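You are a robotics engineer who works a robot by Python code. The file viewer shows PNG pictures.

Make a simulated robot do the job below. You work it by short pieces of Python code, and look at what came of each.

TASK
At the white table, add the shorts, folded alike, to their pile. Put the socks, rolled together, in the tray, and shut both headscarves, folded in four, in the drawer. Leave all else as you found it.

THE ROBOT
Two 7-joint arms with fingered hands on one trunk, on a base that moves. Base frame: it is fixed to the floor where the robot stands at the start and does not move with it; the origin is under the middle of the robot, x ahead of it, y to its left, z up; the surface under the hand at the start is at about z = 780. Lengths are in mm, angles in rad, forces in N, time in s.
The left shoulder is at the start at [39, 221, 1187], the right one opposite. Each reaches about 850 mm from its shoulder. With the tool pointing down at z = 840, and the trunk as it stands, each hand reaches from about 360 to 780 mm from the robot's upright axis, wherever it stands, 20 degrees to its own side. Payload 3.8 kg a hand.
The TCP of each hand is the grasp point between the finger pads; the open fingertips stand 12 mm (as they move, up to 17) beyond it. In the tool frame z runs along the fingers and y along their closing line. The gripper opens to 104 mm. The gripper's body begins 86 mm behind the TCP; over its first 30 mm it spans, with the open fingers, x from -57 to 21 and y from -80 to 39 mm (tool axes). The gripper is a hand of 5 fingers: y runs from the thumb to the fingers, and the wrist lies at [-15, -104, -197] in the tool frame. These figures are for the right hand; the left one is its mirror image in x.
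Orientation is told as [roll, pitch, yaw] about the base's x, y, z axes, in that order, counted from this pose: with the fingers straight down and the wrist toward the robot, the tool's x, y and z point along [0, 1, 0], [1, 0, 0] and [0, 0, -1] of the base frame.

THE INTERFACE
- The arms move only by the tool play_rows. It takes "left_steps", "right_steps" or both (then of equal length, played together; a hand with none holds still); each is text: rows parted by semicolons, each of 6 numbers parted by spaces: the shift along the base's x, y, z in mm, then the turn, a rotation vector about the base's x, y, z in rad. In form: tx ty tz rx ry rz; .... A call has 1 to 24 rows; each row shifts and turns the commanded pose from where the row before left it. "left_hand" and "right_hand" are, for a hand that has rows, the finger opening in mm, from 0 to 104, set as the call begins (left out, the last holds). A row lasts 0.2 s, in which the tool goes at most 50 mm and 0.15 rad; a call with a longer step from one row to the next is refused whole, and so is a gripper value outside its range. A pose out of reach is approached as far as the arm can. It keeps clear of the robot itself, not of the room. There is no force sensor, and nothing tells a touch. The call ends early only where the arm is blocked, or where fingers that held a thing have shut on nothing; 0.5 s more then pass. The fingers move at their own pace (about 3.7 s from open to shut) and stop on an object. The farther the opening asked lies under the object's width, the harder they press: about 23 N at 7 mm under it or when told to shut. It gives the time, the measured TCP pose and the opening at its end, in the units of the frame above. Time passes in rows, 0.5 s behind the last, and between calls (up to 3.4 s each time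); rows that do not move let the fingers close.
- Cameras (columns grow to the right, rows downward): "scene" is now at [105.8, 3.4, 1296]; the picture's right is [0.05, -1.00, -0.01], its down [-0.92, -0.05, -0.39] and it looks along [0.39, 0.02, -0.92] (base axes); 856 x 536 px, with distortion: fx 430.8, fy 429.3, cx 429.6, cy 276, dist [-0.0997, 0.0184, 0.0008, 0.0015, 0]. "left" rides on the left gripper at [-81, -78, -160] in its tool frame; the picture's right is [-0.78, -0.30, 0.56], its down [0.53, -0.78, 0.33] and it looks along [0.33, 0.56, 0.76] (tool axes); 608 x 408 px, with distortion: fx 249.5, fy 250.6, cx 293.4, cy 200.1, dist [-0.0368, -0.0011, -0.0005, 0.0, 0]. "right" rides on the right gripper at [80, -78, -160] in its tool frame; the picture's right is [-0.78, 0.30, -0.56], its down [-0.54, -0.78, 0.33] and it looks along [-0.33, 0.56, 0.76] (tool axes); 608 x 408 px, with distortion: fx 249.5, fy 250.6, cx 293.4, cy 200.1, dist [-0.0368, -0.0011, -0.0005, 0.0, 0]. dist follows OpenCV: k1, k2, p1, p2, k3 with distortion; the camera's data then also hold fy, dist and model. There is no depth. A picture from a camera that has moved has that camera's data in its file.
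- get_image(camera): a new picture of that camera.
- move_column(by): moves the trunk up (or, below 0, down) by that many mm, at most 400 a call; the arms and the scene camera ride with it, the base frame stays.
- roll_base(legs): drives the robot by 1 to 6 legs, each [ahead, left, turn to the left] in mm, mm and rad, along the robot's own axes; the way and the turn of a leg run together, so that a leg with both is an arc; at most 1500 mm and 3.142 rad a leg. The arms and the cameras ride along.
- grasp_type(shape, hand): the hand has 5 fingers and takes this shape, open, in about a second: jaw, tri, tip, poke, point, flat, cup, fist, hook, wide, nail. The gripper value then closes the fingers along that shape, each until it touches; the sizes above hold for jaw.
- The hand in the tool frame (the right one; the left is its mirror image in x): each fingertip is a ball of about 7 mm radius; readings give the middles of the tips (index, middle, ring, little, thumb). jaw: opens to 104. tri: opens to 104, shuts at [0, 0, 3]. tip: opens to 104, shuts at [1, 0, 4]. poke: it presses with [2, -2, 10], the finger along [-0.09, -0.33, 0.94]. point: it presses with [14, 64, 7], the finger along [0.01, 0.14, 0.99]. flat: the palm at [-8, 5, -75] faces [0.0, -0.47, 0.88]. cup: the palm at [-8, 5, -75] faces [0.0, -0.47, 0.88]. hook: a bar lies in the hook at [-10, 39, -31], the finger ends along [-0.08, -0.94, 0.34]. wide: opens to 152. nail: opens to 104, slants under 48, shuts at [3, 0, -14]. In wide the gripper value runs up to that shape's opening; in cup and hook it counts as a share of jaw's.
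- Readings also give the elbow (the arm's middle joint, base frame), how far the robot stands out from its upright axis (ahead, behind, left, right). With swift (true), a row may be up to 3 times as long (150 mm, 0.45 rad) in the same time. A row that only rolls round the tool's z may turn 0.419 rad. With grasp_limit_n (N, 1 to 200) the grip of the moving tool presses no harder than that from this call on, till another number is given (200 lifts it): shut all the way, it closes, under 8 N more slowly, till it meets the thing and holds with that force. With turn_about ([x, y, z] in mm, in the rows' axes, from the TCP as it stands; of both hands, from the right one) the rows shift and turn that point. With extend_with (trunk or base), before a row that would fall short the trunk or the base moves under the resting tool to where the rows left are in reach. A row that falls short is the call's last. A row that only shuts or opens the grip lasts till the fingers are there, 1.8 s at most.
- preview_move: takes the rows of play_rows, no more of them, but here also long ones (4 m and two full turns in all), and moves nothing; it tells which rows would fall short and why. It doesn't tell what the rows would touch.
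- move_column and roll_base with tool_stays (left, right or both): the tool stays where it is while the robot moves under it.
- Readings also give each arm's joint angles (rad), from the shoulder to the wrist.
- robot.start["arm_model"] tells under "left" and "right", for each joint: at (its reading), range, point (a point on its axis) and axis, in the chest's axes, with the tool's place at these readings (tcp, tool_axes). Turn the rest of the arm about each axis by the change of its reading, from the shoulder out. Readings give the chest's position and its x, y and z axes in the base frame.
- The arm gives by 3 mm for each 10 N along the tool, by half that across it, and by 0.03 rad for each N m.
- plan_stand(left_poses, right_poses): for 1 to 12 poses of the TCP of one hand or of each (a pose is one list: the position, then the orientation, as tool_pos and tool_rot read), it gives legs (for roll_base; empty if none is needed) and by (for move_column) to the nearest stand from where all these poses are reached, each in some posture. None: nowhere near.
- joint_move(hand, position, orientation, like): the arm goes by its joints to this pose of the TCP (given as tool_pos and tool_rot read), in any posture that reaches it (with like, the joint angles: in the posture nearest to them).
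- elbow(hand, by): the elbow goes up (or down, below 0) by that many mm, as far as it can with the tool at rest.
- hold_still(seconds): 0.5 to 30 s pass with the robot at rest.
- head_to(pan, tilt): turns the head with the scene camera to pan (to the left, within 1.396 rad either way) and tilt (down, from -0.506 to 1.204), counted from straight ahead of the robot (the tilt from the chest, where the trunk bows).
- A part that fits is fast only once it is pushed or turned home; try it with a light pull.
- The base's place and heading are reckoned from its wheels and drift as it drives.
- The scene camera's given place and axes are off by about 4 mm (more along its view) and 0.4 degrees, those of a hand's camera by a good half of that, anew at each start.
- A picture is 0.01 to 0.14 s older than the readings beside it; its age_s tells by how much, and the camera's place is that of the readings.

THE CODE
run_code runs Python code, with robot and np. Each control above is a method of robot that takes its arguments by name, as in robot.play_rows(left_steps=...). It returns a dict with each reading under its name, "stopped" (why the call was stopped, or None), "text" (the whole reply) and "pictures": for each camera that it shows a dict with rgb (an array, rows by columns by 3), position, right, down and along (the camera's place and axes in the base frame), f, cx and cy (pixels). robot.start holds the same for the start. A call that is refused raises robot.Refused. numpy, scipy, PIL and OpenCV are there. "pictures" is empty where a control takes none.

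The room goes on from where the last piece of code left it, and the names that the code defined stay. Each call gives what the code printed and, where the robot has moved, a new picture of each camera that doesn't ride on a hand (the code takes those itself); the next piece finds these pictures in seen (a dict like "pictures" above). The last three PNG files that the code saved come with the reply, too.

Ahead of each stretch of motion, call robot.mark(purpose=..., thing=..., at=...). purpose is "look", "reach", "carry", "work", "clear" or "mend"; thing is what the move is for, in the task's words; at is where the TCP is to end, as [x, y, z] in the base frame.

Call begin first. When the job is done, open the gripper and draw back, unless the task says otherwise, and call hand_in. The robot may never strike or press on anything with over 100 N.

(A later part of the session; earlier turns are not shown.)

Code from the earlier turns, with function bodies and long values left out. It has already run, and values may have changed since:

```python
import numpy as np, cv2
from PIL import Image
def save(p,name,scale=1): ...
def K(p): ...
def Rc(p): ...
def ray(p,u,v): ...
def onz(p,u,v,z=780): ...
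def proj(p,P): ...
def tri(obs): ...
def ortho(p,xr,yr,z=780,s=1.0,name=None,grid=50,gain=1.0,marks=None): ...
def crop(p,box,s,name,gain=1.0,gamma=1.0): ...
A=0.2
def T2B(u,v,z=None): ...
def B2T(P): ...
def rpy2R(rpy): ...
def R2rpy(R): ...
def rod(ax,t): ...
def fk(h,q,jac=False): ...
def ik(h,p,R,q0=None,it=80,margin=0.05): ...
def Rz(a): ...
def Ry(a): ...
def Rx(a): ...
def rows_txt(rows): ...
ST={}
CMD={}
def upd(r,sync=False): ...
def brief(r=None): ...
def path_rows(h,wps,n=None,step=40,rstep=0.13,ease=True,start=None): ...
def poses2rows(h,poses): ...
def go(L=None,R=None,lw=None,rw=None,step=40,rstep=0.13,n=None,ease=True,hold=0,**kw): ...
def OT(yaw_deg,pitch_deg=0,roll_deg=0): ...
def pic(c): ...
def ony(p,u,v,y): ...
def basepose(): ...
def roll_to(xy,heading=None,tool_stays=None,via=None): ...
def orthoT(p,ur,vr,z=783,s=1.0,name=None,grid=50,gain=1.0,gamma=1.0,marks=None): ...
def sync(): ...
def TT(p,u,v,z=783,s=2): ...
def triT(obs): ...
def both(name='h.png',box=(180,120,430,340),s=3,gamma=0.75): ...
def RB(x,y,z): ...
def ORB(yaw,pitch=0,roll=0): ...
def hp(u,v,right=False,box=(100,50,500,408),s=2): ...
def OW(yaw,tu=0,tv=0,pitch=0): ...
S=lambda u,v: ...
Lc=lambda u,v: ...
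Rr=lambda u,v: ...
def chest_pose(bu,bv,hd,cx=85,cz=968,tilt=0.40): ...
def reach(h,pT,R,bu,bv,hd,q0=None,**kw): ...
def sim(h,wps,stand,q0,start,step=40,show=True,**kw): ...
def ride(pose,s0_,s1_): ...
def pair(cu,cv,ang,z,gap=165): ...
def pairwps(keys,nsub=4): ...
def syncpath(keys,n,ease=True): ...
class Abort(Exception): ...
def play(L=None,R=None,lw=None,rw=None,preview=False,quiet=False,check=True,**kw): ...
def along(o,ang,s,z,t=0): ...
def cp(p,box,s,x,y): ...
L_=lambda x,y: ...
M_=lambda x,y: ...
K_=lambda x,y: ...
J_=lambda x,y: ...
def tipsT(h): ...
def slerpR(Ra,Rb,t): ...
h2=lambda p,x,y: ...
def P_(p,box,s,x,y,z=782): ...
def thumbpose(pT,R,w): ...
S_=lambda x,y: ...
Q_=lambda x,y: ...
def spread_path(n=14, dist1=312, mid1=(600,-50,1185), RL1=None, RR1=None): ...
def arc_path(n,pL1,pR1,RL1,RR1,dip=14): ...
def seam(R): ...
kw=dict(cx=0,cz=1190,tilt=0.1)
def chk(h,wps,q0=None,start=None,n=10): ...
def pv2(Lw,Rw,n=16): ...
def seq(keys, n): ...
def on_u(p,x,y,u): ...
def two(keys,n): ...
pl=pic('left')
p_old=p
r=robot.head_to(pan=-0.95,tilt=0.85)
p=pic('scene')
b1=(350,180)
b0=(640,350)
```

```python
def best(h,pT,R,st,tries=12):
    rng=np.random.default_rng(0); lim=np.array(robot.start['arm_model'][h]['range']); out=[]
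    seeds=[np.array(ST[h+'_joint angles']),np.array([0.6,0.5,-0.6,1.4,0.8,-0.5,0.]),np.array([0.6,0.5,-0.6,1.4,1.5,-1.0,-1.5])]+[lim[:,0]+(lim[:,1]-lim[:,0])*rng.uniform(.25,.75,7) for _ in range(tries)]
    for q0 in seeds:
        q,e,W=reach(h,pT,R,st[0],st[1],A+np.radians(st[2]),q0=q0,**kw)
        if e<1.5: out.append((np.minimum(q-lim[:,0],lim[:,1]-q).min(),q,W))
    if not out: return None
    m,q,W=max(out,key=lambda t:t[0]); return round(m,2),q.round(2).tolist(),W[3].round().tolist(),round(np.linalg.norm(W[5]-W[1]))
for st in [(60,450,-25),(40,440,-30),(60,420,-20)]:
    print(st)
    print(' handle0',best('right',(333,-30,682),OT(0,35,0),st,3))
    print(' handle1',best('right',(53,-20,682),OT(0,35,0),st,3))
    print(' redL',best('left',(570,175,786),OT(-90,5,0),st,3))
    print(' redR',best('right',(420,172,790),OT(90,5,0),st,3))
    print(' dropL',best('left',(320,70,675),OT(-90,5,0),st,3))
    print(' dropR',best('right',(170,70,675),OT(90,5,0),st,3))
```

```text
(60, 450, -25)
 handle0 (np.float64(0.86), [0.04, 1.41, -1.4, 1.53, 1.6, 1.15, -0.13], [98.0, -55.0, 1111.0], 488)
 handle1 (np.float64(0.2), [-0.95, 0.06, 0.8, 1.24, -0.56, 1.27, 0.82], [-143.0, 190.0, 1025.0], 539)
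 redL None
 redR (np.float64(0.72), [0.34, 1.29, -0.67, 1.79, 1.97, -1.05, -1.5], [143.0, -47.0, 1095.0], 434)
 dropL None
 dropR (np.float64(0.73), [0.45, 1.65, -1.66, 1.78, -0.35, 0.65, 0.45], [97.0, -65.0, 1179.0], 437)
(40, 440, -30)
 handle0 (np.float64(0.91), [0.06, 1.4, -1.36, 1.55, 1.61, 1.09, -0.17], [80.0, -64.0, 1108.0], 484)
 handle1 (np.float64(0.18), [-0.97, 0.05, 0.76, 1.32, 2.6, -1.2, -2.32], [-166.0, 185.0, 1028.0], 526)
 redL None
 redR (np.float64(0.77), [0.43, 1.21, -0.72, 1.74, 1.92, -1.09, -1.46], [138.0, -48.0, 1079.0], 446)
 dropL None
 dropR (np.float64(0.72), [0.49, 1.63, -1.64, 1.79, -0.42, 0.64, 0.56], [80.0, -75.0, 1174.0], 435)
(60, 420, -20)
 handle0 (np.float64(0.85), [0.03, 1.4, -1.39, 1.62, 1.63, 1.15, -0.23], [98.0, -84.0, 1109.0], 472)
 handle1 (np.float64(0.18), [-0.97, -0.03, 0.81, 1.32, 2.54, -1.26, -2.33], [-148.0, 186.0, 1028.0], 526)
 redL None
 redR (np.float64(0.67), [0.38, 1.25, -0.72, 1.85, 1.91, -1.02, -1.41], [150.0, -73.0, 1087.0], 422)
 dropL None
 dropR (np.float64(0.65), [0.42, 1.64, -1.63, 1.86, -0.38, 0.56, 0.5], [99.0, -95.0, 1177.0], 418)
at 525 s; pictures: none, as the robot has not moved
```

```python
import time; t0=time.time()
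def ok(h,pT,R,st):
    b=best(h,pT,R,st,1); return None if b is None else b[0]
for hd in (-30,-45,-60):
  for bu,bv in [(30,470),(110,450),(110,520),(170,480),(170,560),(30,400),(-40,400)]:
    st=(bu,bv,hd)
    print(st,'Lfar',ok('left',(570,175,786),OT(-90,5,0),st),'Rnear',ok('right',(420,172,790),OT(90,5,0),st),'| Lnear',ok('left',(420,172,786),OT(-90,5,0),st),'Rfar',ok('right',(570,175,790),OT(90,5,0),st),
          '| dropL',ok('left',(320,70,675),OT(-90,5,0),st),'dropR',ok('right',(170,70,675),OT(90,5,0),st))
print(time.time()-t0)
```

```text
(30, 470, -30) Lfar None Rnear 0.85 | Lnear 0.15 Rfar 0.59 | dropL None dropR 0.82
(110, 450, -30) Lfar 0.05 Rnear 0.56 | Lnear 0.32 Rfar 0.74 | dropL None dropR 0.7
(110, 520, -30) Lfar None Rnear 0.71 | Lnear 0.04 Rfar 0.63 | dropL None dropR 0.8
(170, 480, -30) Lfar 0.09 Rnear 0.45 | Lnear 0.23 Rfar 0.82 | dropL None dropR 0.73
(170, 560, -30) Lfar None Rnear 0.66 | Lnear None Rfar 0.67 | dropL None dropR 0.68
(30, 400, -30) Lfar None Rnear 0.75 | Lnear 0.42 Rfar 0.69 | dropL None dropR 0.63
(-40, 400, -30) Lfar None Rnear 0.81 | Lnear 0.28 Rfar None | dropL None dropR 0.74
(30, 470, -45) Lfar None Rnear 0.85 | Lnear 0.15 Rfar 0.59 | dropL None dropR 0.82
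(110, 450, -45) Lfar 0.06 Rnear 0.56 | Lnear 0.32 Rfar 0.74 | dropL None dropR 0.7
(110, 520, -45) Lfar None Rnear 0.72 | Lnear 0.05 Rfar 0.63 | dropL None dropR 0.8
(170, 480, -45) Lfar 0.1 Rnear 0.46 | Lnear 0.24 Rfar 0.81 | dropL None dropR 0.73
(170, 560, -45) Lfar None Rnear 0.67 | Lnear None Rfar 0.67 | dropL None dropR 0.68
(30, 400, -45) Lfar None Rnear 0.75 | Lnear 0.43 Rfar 0.69 | dropL None dropR 0.63
(-40, 400, -45) Lfar None Rnear 0.8 | Lnear 0.29 Rfar None | dropL None dropR 0.74
(30, 470, -60) Lfar None Rnear 0.84 | Lnear 0.16 Rfar 0.59 | dropL None dropR 0.82
(110, 450, -60) Lfar 0.07 Rnear 0.56 | Lnear 0.33 Rfar 0.74 | dropL None dropR 0.7
(110, 520, -60) Lfar None Rnear 0.72 | Lnear 0.05 Rfar 0.63 | dropL None dropR 0.81
(170, 480, -60) Lfar 0.11 Rnear 0.46 | Lnear 0.24 Rfar 0.81 | dropL None dropR 0.74
(170, 560, -60) Lfar None Rnear 0.67 | Lnear None Rfar 0.67 | dropL None dropR 0.69
(30, 400, -60) Lfar None Rnear 0.76 | Lnear 0.43 Rfar 0.69 | dropL None dropR 0.63
(-40, 400, -60) Lfar None Rnear 0.8 | Lnear 0.3 Rfar None | dropL None dropR 0.74
7.8178393840789795
at 525 s; pictures: none, as the robot has not moved
```

```python
def best(h,pT,R,st,tries=1):
    rng=np.random.default_rng(0); lim=np.array(robot.start['arm_model'][h]['range']); out=[]
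    seeds=[np.array(ST[h+'_joint angles']),np.array([0.6,0.5,-0.6,1.4,0.8,-0.5,0.]),np.array([0.6,0.9,-0.8,1.4,2.0,-1.0,-1.5]),np.array([0.6,0.9,-0.8,1.4,-1.0,1.0,1.5])]+[lim[:,0]+(lim[:,1]-lim[:,0])*rng.uniform(.25,.75,7) for _ in range(tries)]
    for q0 in seeds:
        q,e,W=reach(h,pT,R,st[0],st[1],st[2],q0=q0,**kw)
        if e<1.5: out.append((np.minimum(q-lim[:,0],lim[:,1]-q).min(),q,W))
    if not out: return None
    m,q,W=max(out,key=lambda t:t[0]); return round(m,2),q.round(2).tolist(),W[3].round().tolist(),round(np.linalg.norm(W[5]-W[1]))
def ok(h,pT,R,st):
    b=best(h,pT,R,st,0); return '  None   ' if b is None else '%.2f/%d'%(b[0],b[3])
for hd in (-30,-45,-60):
  for bu,bv in [(30,470),(110,470),(30,420),(-40,420)]:
    st=(bu,bv,hd)
    print(st,'Lfar',ok('left',(570,175,786),OT(-90,5,0),st),'Rnear',ok('right',(420,172,790),OT(90,5,0),st),
          '| dropL',ok('left',(320,70,675),OT(-90,5,0),st),'dropR',ok('right',(170,70,675),OT(90,5,0),st),'| h',ok('right',(333,-30,682),OT(0,35,0),st),ok('right',(53,-20,682),OT(0,35,0),st))
```

```text
(30, 470, -30) Lfar 0.73/577 Rnear 0.63/564 | dropL 0.34/577 dropR 0.73/504 | h 1.23/535 0.71/508
(110, 470, -30) Lfar 0.85/523 Rnear 0.64/498 | dropL 0.30/561 dropR 0.83/473 | h 0.98/514 0.36/530
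(30, 420, -30) Lfar 0.92/548 Rnear 0.66/548 | dropL 0.54/539 dropR 0.82/475 | h 1.09/509 0.36/481
(-40, 420, -30) Lfar 0.67/603 Rnear 0.49/610 | dropL 0.54/564 dropR 0.74/513 | h 1.22/538 0.65/471
(30, 470, -45) Lfar 1.17/523 Rnear 0.27/619 | dropL 0.68/534 dropR 0.69/547 | h 0.94/570 1.14/517
(110, 470, -45) Lfar 0.89/470 Rnear 0.68/552 | dropL 0.58/522 dropR 0.63/510 | h 1.04/543 0.96/530
(30, 420, -45) Lfar 1.02/496 Rnear 0.35/602 | dropL 0.83/497 dropR 0.68/517 | h 0.93/543 0.95/487
(-40, 420, -45) Lfar 1.13/551 Rnear   None    | dropL 0.89/518 dropR 0.70/559 | h 0.76/576 0.88/486
(30, 470, -60) Lfar 0.91/475 Rnear   None    | dropL 0.97/490 dropR 0.62/594 | h 0.52/612 1.20/540
(110, 470, -60) Lfar 0.66/421 Rnear 0.25/605 | dropL 0.83/481 dropR 0.70/555 | h 0.90/581 1.02/547
(30, 420, -60) Lfar 0.80/451 Rnear   None    | dropL 0.81/455 dropR 0.72/564 | h 0.71/583 1.09/508
(-40, 420, -60) Lfar 1.08/506 Rnear   None    | dropL 0.91/474 dropR 0.43/607 | h 0.36/620 1.11/512
at 525 s; pictures: none, as the robot has not moved
```

```python
robot.mark(purpose='reach',thing='drawer',at=[float(x) for x in T2B(333,-30,682)])
roll_to(T2B(70,490,0)[:2],heading=A-np.radians(35)); sync()
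r=robot.head_to(pan=-0.35,tilt=0.9); upd(r); sync()
p=pic('scene'); pr=pic('right'); save(p,'s.png',1.6); save(pr,'r.png',1.6)
print(ST['stands out'])
```

```text
left pos [588.3 494.6 900.1] T [674.8 367.9 900.1] rot [-0.002, -0.175, -1.719] w 31.1 err [2.1 0.9 0.1] elbow [344.0, 801.9, 1094.0]
right pos [460.7  81.8 909.9] T [467.8 -11.4 909.9] rot [0.0, 0.089, -0.415] w 30.8 err [ 2.1  1.8 -0.1] elbow [74.1, 32.9, 1228.0]
t 527.6 base [-29.9, 491.1, -0.422] chest [-31.9, 492.4, 1189.6] stopped None
[680.0, 350.0, 500.0, 460.0]
at 529 s; pictures: scene, s.png, r.png
```

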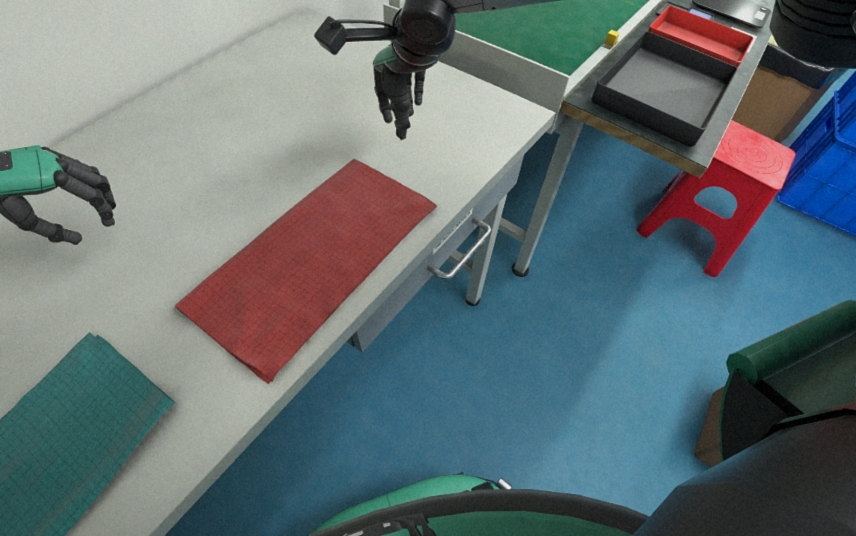

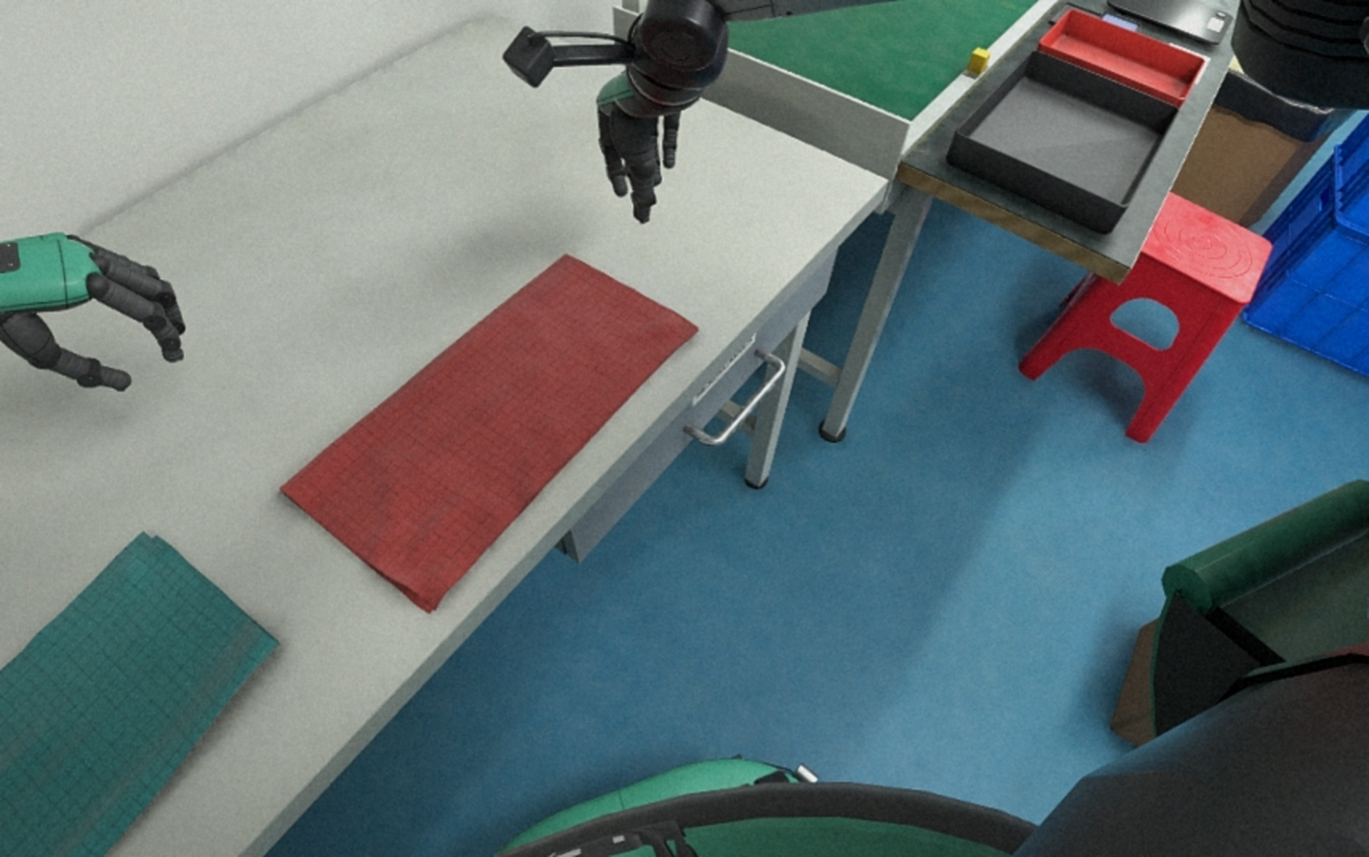

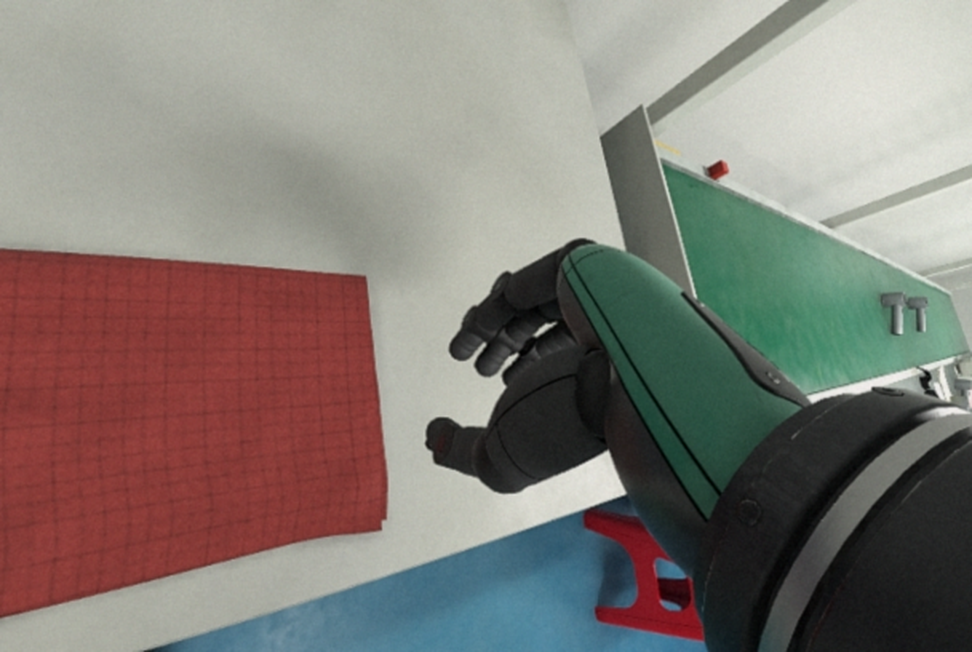

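```python
bp=basepose(); bT=B2T(np.r_[bp[:2],0]); hdT=np.degrees(bp[2]-A); print(bT,hdT)
p_h=p
Rh=OT(-2,35,0)
PR=seq([(0,(468,-11,910),(-35.3,-5,0)),(0.55,(325,-25,862),(-14,22,0)),(1,(284,-28,757),(-2,35,0))],12)
play(R=PR,rw=34)
p=pic('scene'); pr=pic('right'); save(pr,'r.png',1.8)
b1=(400,190); crop(p_h,b1+(520,300),8,'a.png',1.3,0.8)
```

```text
[ 68.26251768 487.25090937   0.        ] -35.6379748571372
left pos [588.4 495.3 900.1] T [675.1 368.5 900.1] rot [-0.002, -0.175, -1.719] w 31.1 err [-0.1  0.   0.2] elbow [344.0, 801.9, 1094.0]
right pos [283.5  29.4 756.9] T [283.7 -27.5 756.9] rot [0.0, -0.616, 0.164] w 33.9 err [-0.4  0.4 -0.1] elbow [-181.9, 43.1, 1033.9]
t 533.4 base [-29.9, 491.1, -0.422] chest [-31.9, 493.5, 1189.4] stopped None
at 533 s; pictures: scene, r.png, a.png
```

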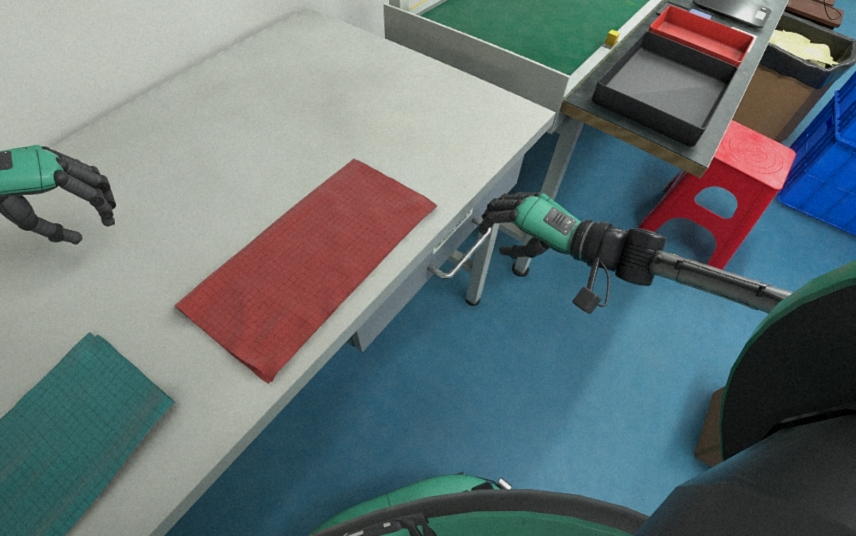

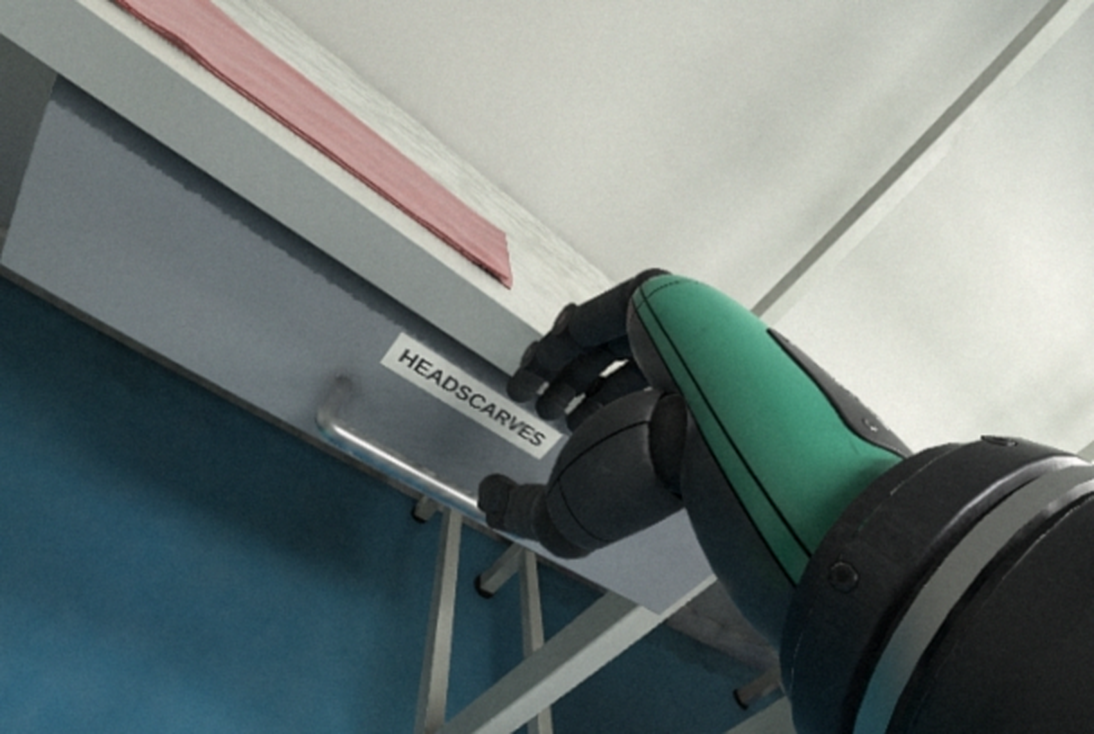

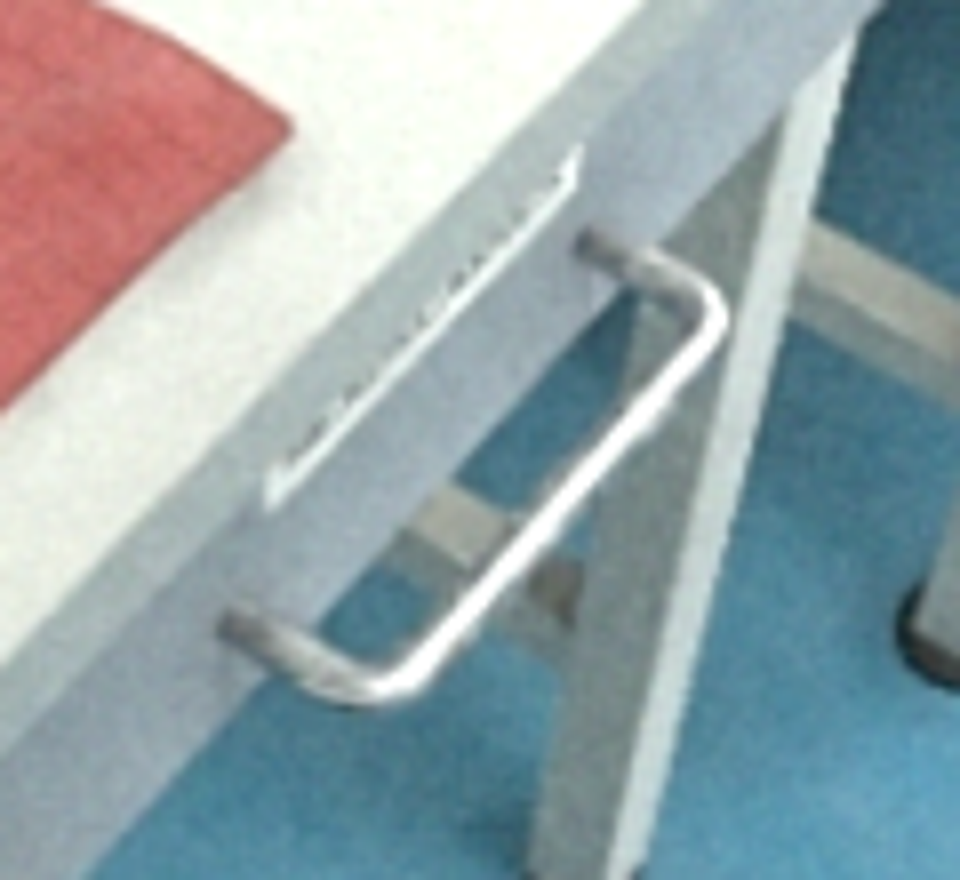

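```python
z0=(0,0)
print('postL',triT([cp(p_h,b1,8,235,622),cp(pr,z0,1.8,343,385)]))
print('bendL',triT([cp(p_h,b1,8,375,695),cp(pr,z0,1.8,326,423)]))
for x,y in [(400,470),(440,492),(470,509)]:
    c=[triT([cp(p_h,b1,8,410+t*(700-410),680+t*(345-680)),cp(pr,z0,1.8,x,y)]) for t in np.linspace(0,1,60)]
    print('bar',min(c,key=lambda t:t[1].max()))
print('label',triT([cp(p_h,b1,8,270,505),cp(pr,z0,1.8,380,363)]),triT([cp(p_h,b1,8,575,187),cp(pr,z0,1.8,539,458)]))
print('frontBL',triT([cp(p_h,z0,1.6,580,563),cp(pr,z0,1.8,1,263)]),'frontBR',triT([cp(p_h,z0,1.6,826,293),cp(pr,z0,1.8,661,614)]))
print('redcorner',triT([cp(p_h,b1,8,293,128),cp(pr,z0,1.8,511,289)]))
print('edge',[np.round(P_(p_h,z0,1.6,x,y,780))[:2] for x,y in [(235,850),(560,515),(886,182)]])
print('topL',on_u(pr,58/1.8,75/1.8,385))
```

```text
postL (array([367.5,  40.7, 683.7]), array([1.5, 1.5]))
bendL (array([332.2,  39. , 682.6]), array([0.6, 0.6]))
bar (array([326.9,  -7.4, 681.3]), array([0.3, 0.3]))
bar (array([326.3, -34. , 680.4]), array([0.4, 0.4]))
bar (array([325.4, -56.1, 680. ]), array([0.3, 0.3]))
label (array([368.1,  29. , 710.2]), array([0.7, 0.7])) (array([362.5, -88.5, 710.8]), array([0.7, 0.7]))
frontBL (array([377.7, 219.4, 638.8]), array([1.6, 1.6])) frontBR (array([ 353.1, -278.3,  643.3]), array([1.9, 1.9]))
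redcorner (array([390.4,  -8.5, 784.7]), array([1.8, 1.8]))
edge [array([386., 565.]), array([369., 235.]), array([ 342., -361.])]
topL [385. 224. 743.]
at 533 s; pictures: none, as the robot has not moved
```

```python
Rh=OT(-2.7,35,0)
go(R=[(T2B(306,-20,710),Rh),(T2B(330,-20,676),Rh)],step=22,quiet=True)
play(R=[CMD['right']],rw=0)
pr=pic('right'); crop(pr,(130,130,430,360),3.6,'r.png',1.4,0.8); print(tipsT('right'))
```

```text
left pos [588.9 495.  899.8] T [675.5 368.1 899.8] rot [-0.002, -0.175, -1.719] w 31.1 err [ 0.4 -0.3 -0.1] elbow [344.0, 803.0, 1093.0]
right pos [328.2  46.1 673.7] T [330.8 -20.  673.7] rot [-0.007, -0.611, 0.161] w 0.3 err [ 0.8  0.1 -2.3] elbow [-119.8, 78.1, 970.9]
t 537.3 base [-29.9, 491.1, -0.422] chest [-30.8, 492.5, 1189.6] stopped None
[[336.2 -12.2 672.9]
 [332.4 -30.9 673.3]
 [334.2 -46.5 677.1]
 [329.3 -62.3 688.5]
 [326.6 -18.6 667.5]]
at 537 s; pictures: scene, r.png
```

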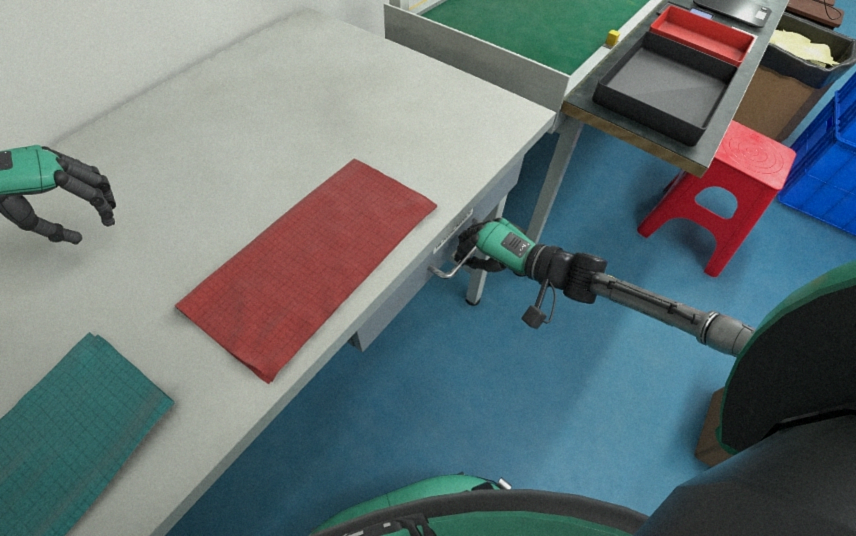

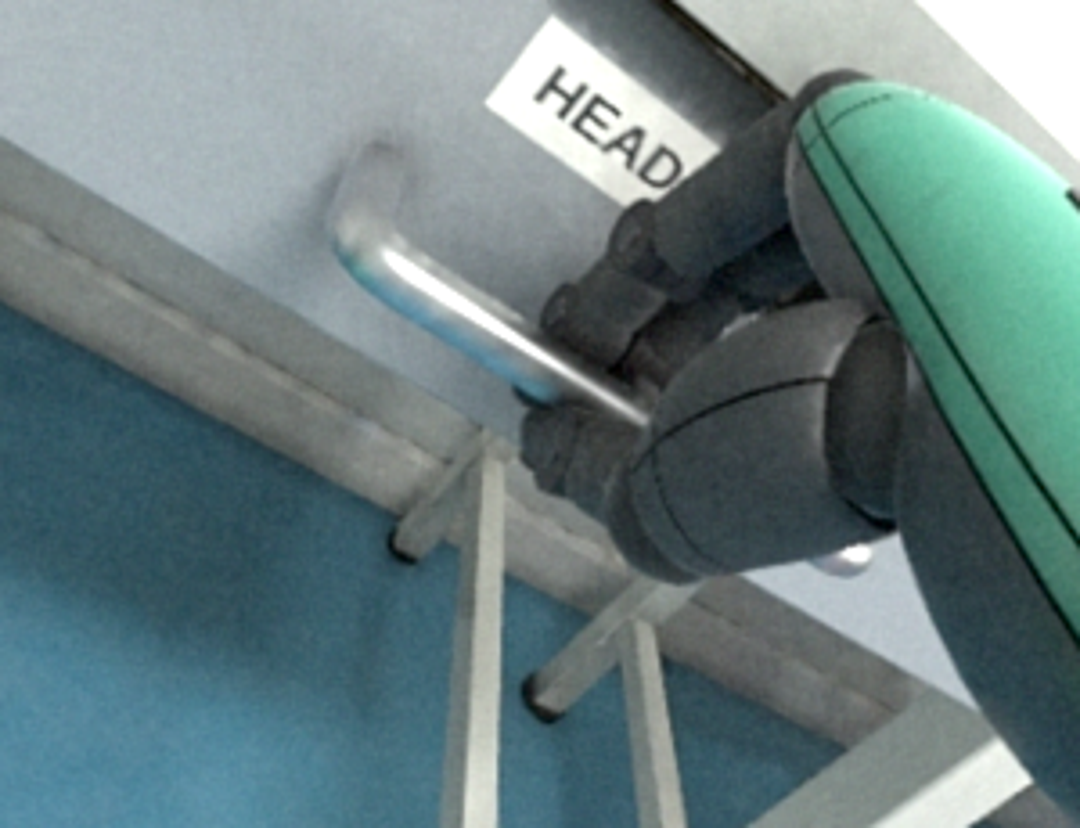

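```python
dpull=np.array([-0.9988,0.048,0]); h0=np.array([330.5,-20,674.5])
robot.mark(purpose='work',thing='drawer',at=[float(x) for x in T2B(*(h0+280*dpull))])
print(pv2(None,[(T2B(*(h0+300*dpull)),Rh)],15))
go(R=[(T2B(*(h0+170*dpull)),Rh)],step=24)
p=pic('scene'); save(p,'s.png',1.6); pr=pic('right'); save(pr,'r.png',1.6)
```

```text
every row is in reach
left pos [589.1 495.5 899.4] T [675.8 368.6 899.4] rot [-0.002, -0.175, -1.719] w 31.1 err [ 0.6  0.2 -0.5] elbow [344.0, 803.0, 1093.0]
right pos [164.9  22.  673.6] T [166.  -11.2 673.6] rot [-0.009, -0.614, 0.168] w 0.0 err [ 5.   1.7 -0.9] elbow [-227.0, 82.1, 1016.1]
t 539.5 base [-29.9, 491.1, -0.422] chest [-30.6, 493.5, 1189.2] stopped None
at 540 s; pictures: scene, s.png, r.png
```

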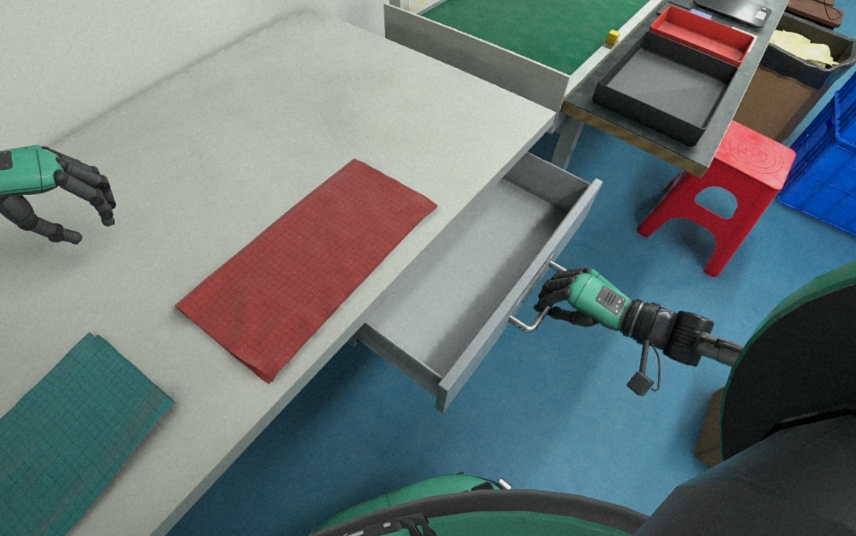

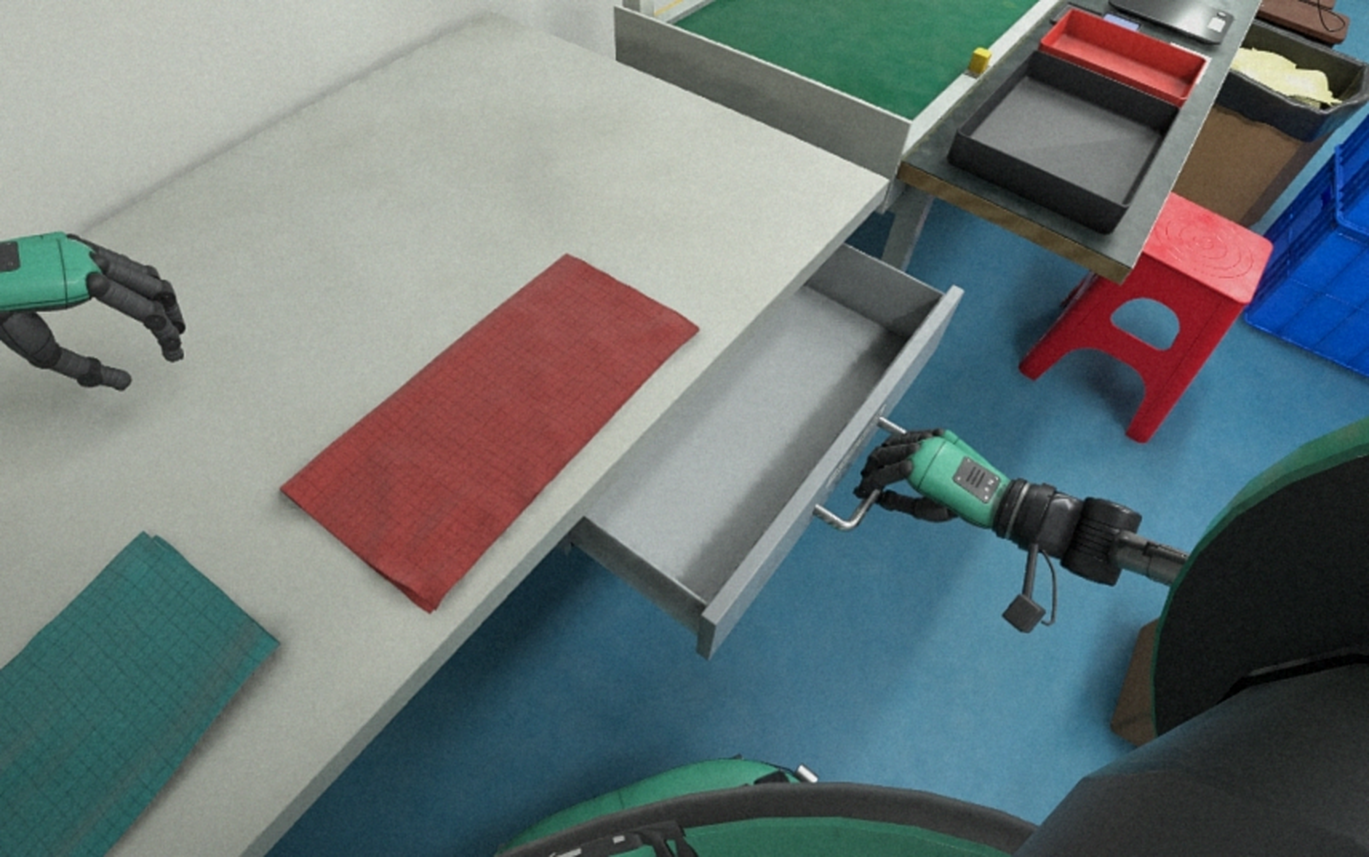

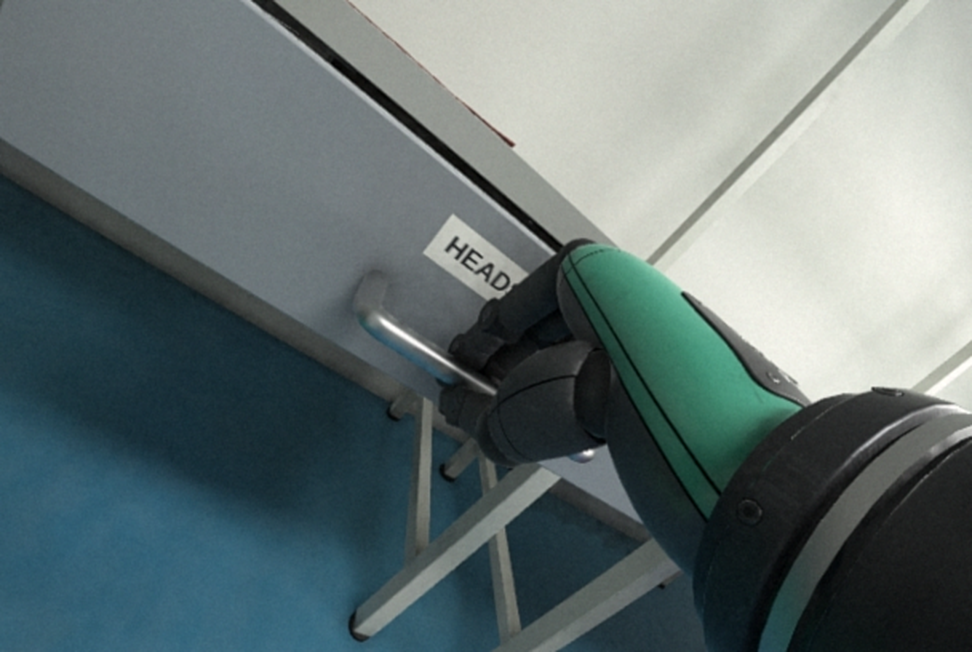

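```python
import cv2
im=cv2.resize(p['rgb'],None,fx=1.6,fy=1.6,interpolation=cv2.INTER_CUBIC).copy()
for u in (210,160,110,60):
    for z in (640,745):
        x,y=np.array(proj(p,T2B(u,228+0.048*(210-u),z))).ravel()*1.6; cv2.circle(im,(int(x),int(y)),4,(255,255,0),-1)
Rb=Rz(np.radians(hdT))
for a,l in [(200,-115),(200,115),(100,-115),(240,0)]:
    X=bT+Rb@np.array([a,l,640]); x,y=np.array(proj(p,T2B(*X))).ravel()*1.6; print(X.round(),x,y); cv2.circle(im,(int(x),int(y)),4,(255,0,0),-1)
Image.fromarray(im).save('s.png')
for nm,x,y,z in [('front top L',712,620,745),('front top L in',702,612,745),('front top R',962,290,745),('front bot L',708,658,640),('floor R front',905,338,655),('floor R back',805,287,655),('side top R',845,245,735),('side top R f',943,293,735),('side L',582,517,735),('side L f',703,603,735)]:
    print(nm,np.round(P_(p,z0,1.6,x,y,z)))
```

```text
[164. 277. 640.] 722.5688915384367 732.9135624294097
[298. 464. 640.] 474.91661812248526 821.4551389225453
[ 83. 336. 640.] 764.779146822843 845.5829168001383
[263. 347. 640.] 589.447181064202 733.0622985092537
front top L [218. 226.]
front top L in [229. 225.]
front top R [ 194. -276.]
front bot L [214. 227.]
floor R front [ 230. -254.]
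floor R back [ 379. -256.]
side top R [ 346. -271.]
side top R f [ 212. -268.]
side L [371. 210.]
side L f [234. 215.]
at 540 s; pictures: s.png
```

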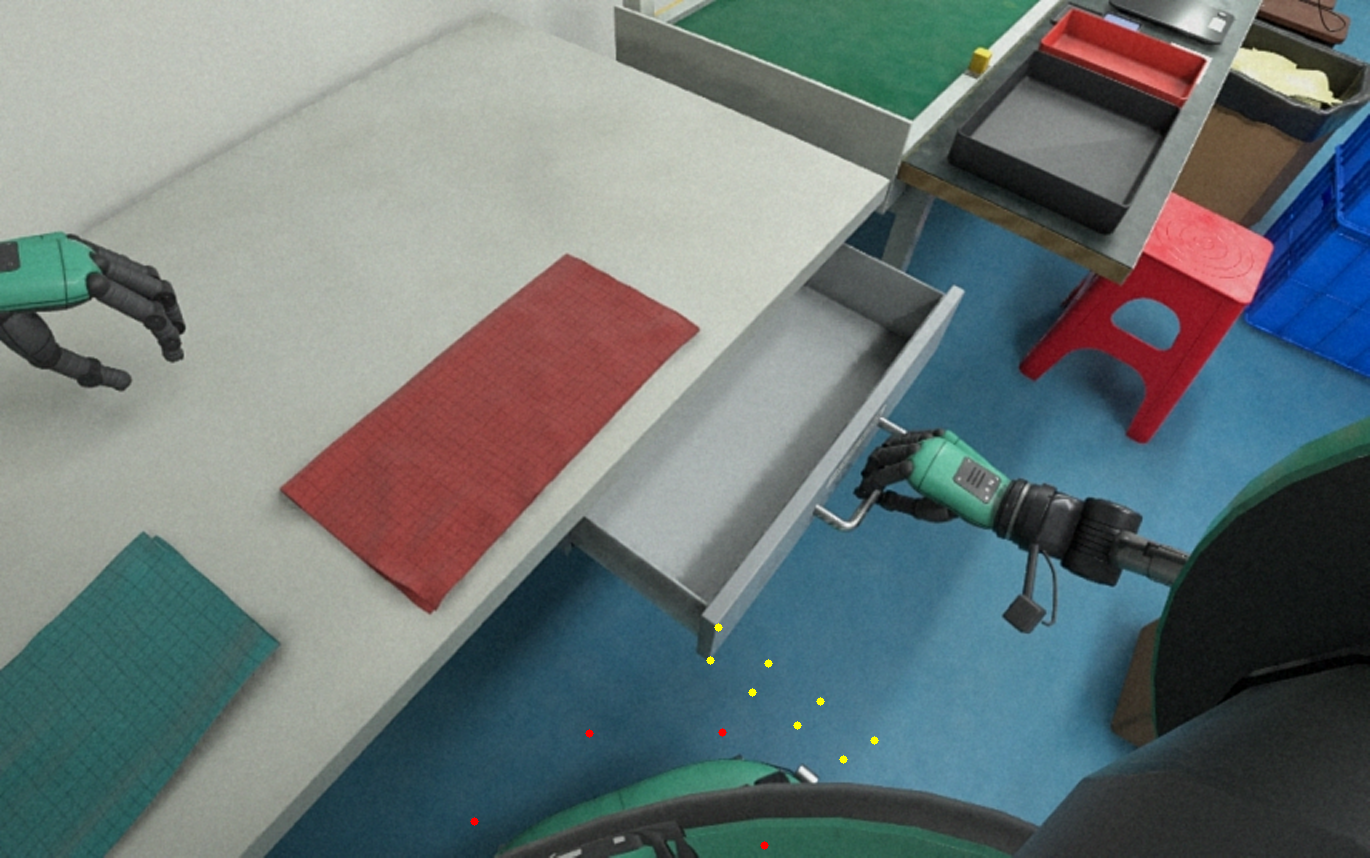

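```python
for d in (235,270,300):
    go(R=[(T2B(*(h0+d*dpull)),Rh)],step=16,quiet=True,ease=False)
    e=B2T(np.array(ST['right_tool_pos']))-(h0+d*dpull); print(d,e.round(1),ST['right_gripper_width'])
    if e[0]>9 or ST['right_gripper_width']>4: break
brief()
p=pic('scene'); save(p,'s.png',1.6)
```

```text
235 [ 5.3  1.4 -1.2] 0.0
270 [ 5.1  0.9 -1.3] 0.0
300 [ 5.1  1.  -1.5] 0.0
left pos [589.1 495.5 899.5] T [675.8 368.6 899.5] rot [-0.002, -0.175, -1.719] w 31.1 err [ 0.6  0.2 -0.4] elbow [344.0, 803.0, 1093.0]
right pos [ 36.2   2.6 673. ] T [ 36.   -4.6 673. ] rot [-0.005, -0.614, 0.169] w 0.0 err [ 4.8  2.  -1.5] elbow [-270.9, 91.0, 1052.2]
t 543.0 base [-29.9, 491.1, -0.422] chest [-30.6, 493.6, 1189.2] stopped None
at 543 s; pictures: scene, s.png
```

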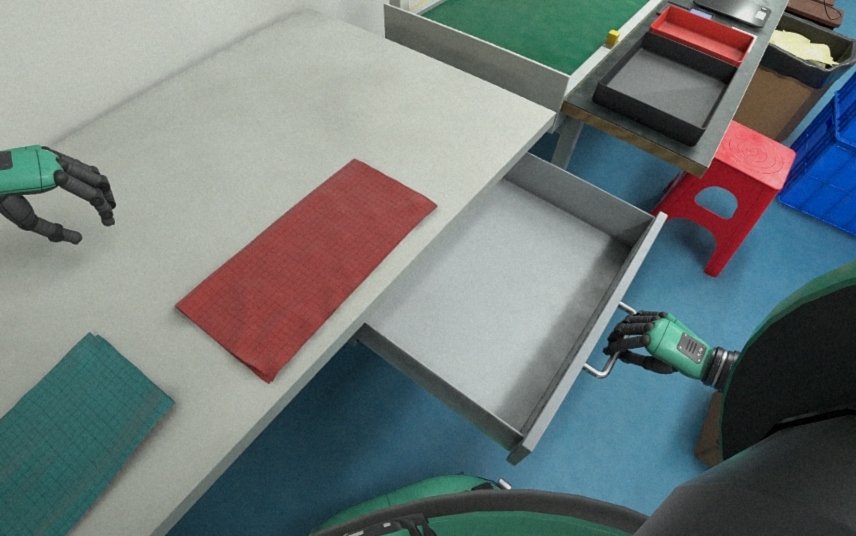

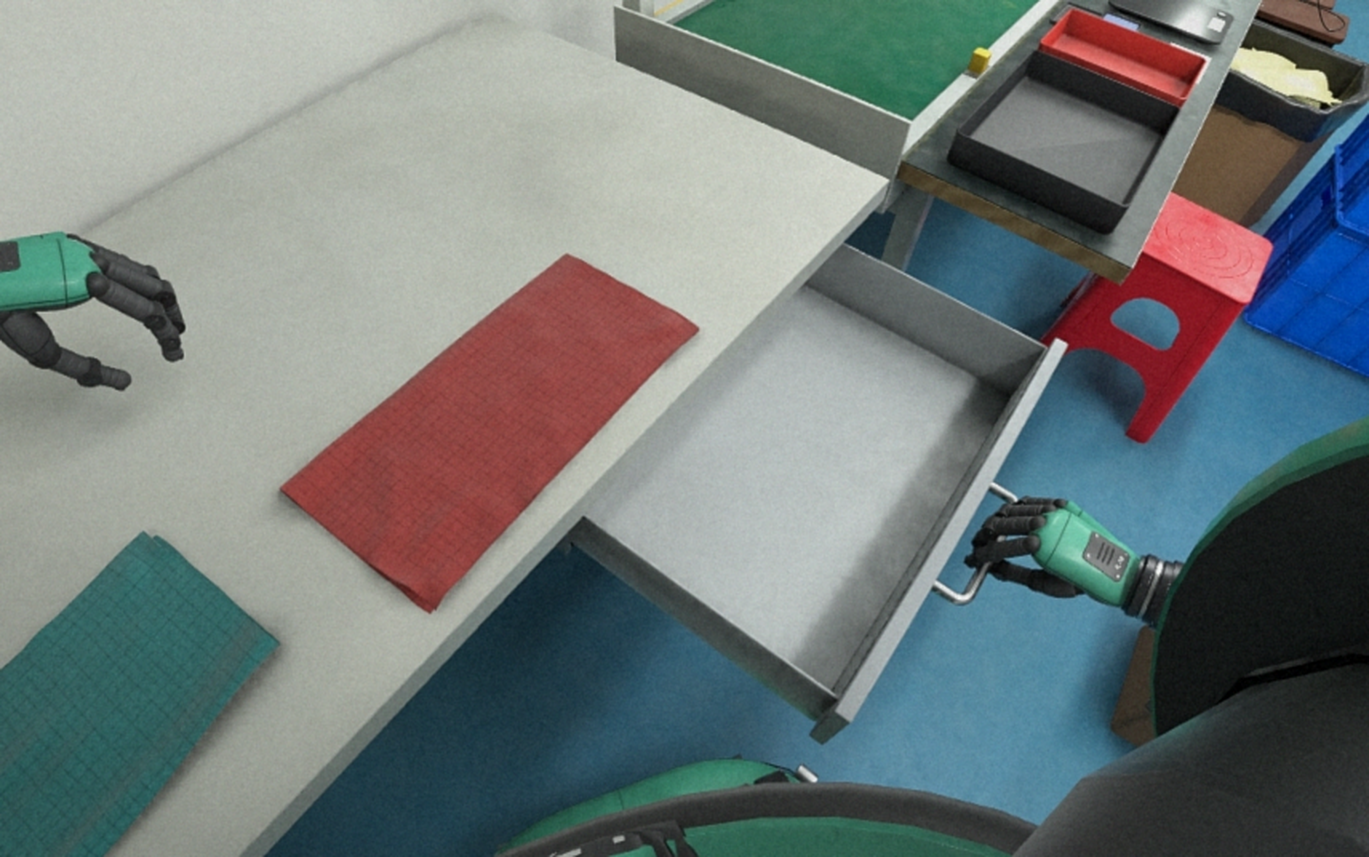

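```python
orthoT(p,(340,650),(-80,430),783,2.2,'o.png',50,1.2,0.9)
orthoT(p,(0,420),(-320,280),652,1.8,'o2.png',50,1.0,1)
print(np.round(ST['left_joint angles'],2),np.round(ST['right_joint angles'],2))
```

```text
[ 1.11  0.91 -1.01  1.22  1.99 -1.2  -1.24] [-0.69  1.   -0.09  1.32  0.1   0.94  0.55]
at 543 s; pictures: o.png, o2.png
```

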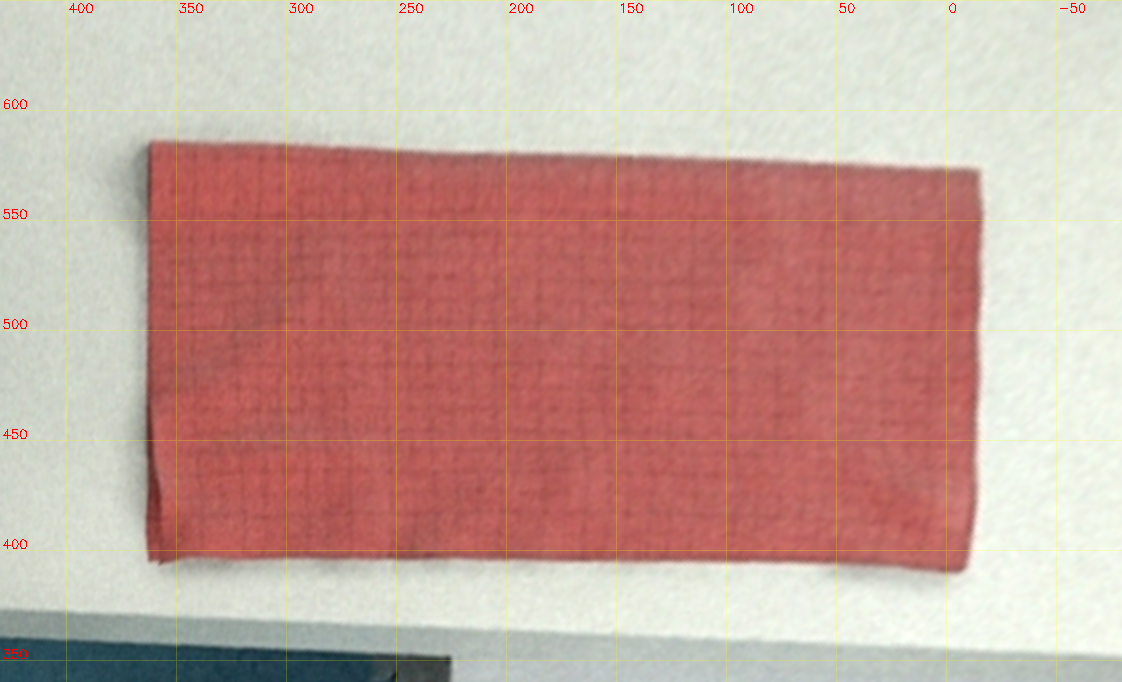

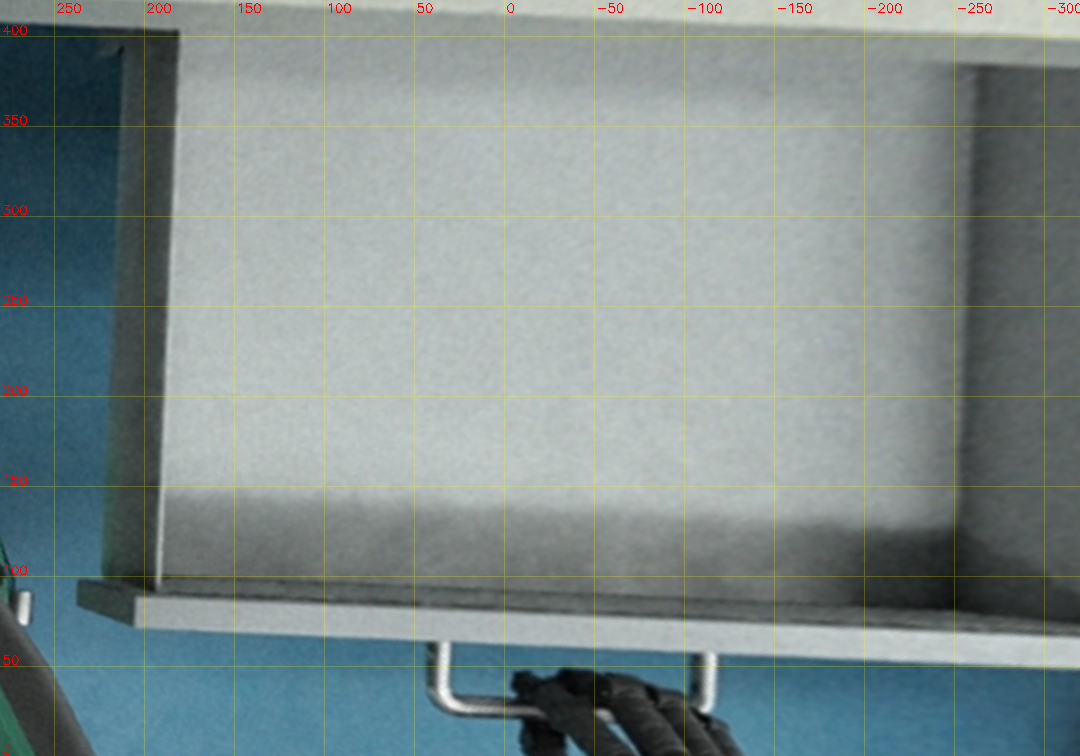

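```python
hO=B2T(np.array(ST['right_tool_pos'])); print(hO)
robot.mark(purpose='clear',thing='drawer',at=[float(x) for x in T2B(0,-3,726)])
play(R=[(T2B(35,-5,675),Rh)]*3,rw=30,quiet=True)
go(R=[(T2B(2,-3,724),Rh)],n=4,quiet=True,ease=False)
robot.mark(purpose='reach',thing='red headscarf',at=[float(x) for x in T2B(415,177,792)])
PR=seq([(0,(2,-3,724),(-2.7,35,0)),(0.25,(50,10,825),(10,22,0)),(0.7,(330,135,862),(70,6,0)),(1,(415,177,822),(89,3,0))],20)
PL=seq([(0,(675,368,900),(-110,10,0)),(0.6,(580,215,865),(-95,5,0)),(1,(553,174,816),(-91,3,0))],20)
play(PL,PR,preview=True)
play(PL,PR,lw=78,rw=78)
p=pic('scene'); pr=pic('right'); pl=pic('left'); save(p,'s.png',1.6); save(pr,'r.png',1.5); save(pl,'l.png',1.5)
print(tipsT('left'),tipsT('right'))
```

```text
[ 35.99495038  -4.64365667 673.        ]
every row is in reach
Traceback (most recent call last):
  File "code214", line 10, in <module>
    play(PL,PR,lw=78,rw=78)
    ~~~~^^^^^^^^^^^^^^^^^^^
  File "code55", line 17, in play
    r=robot.play_rows(**a)
Refused: row 9 steps farther than a row can; nothing moved
at 545 s; pictures: scene
```

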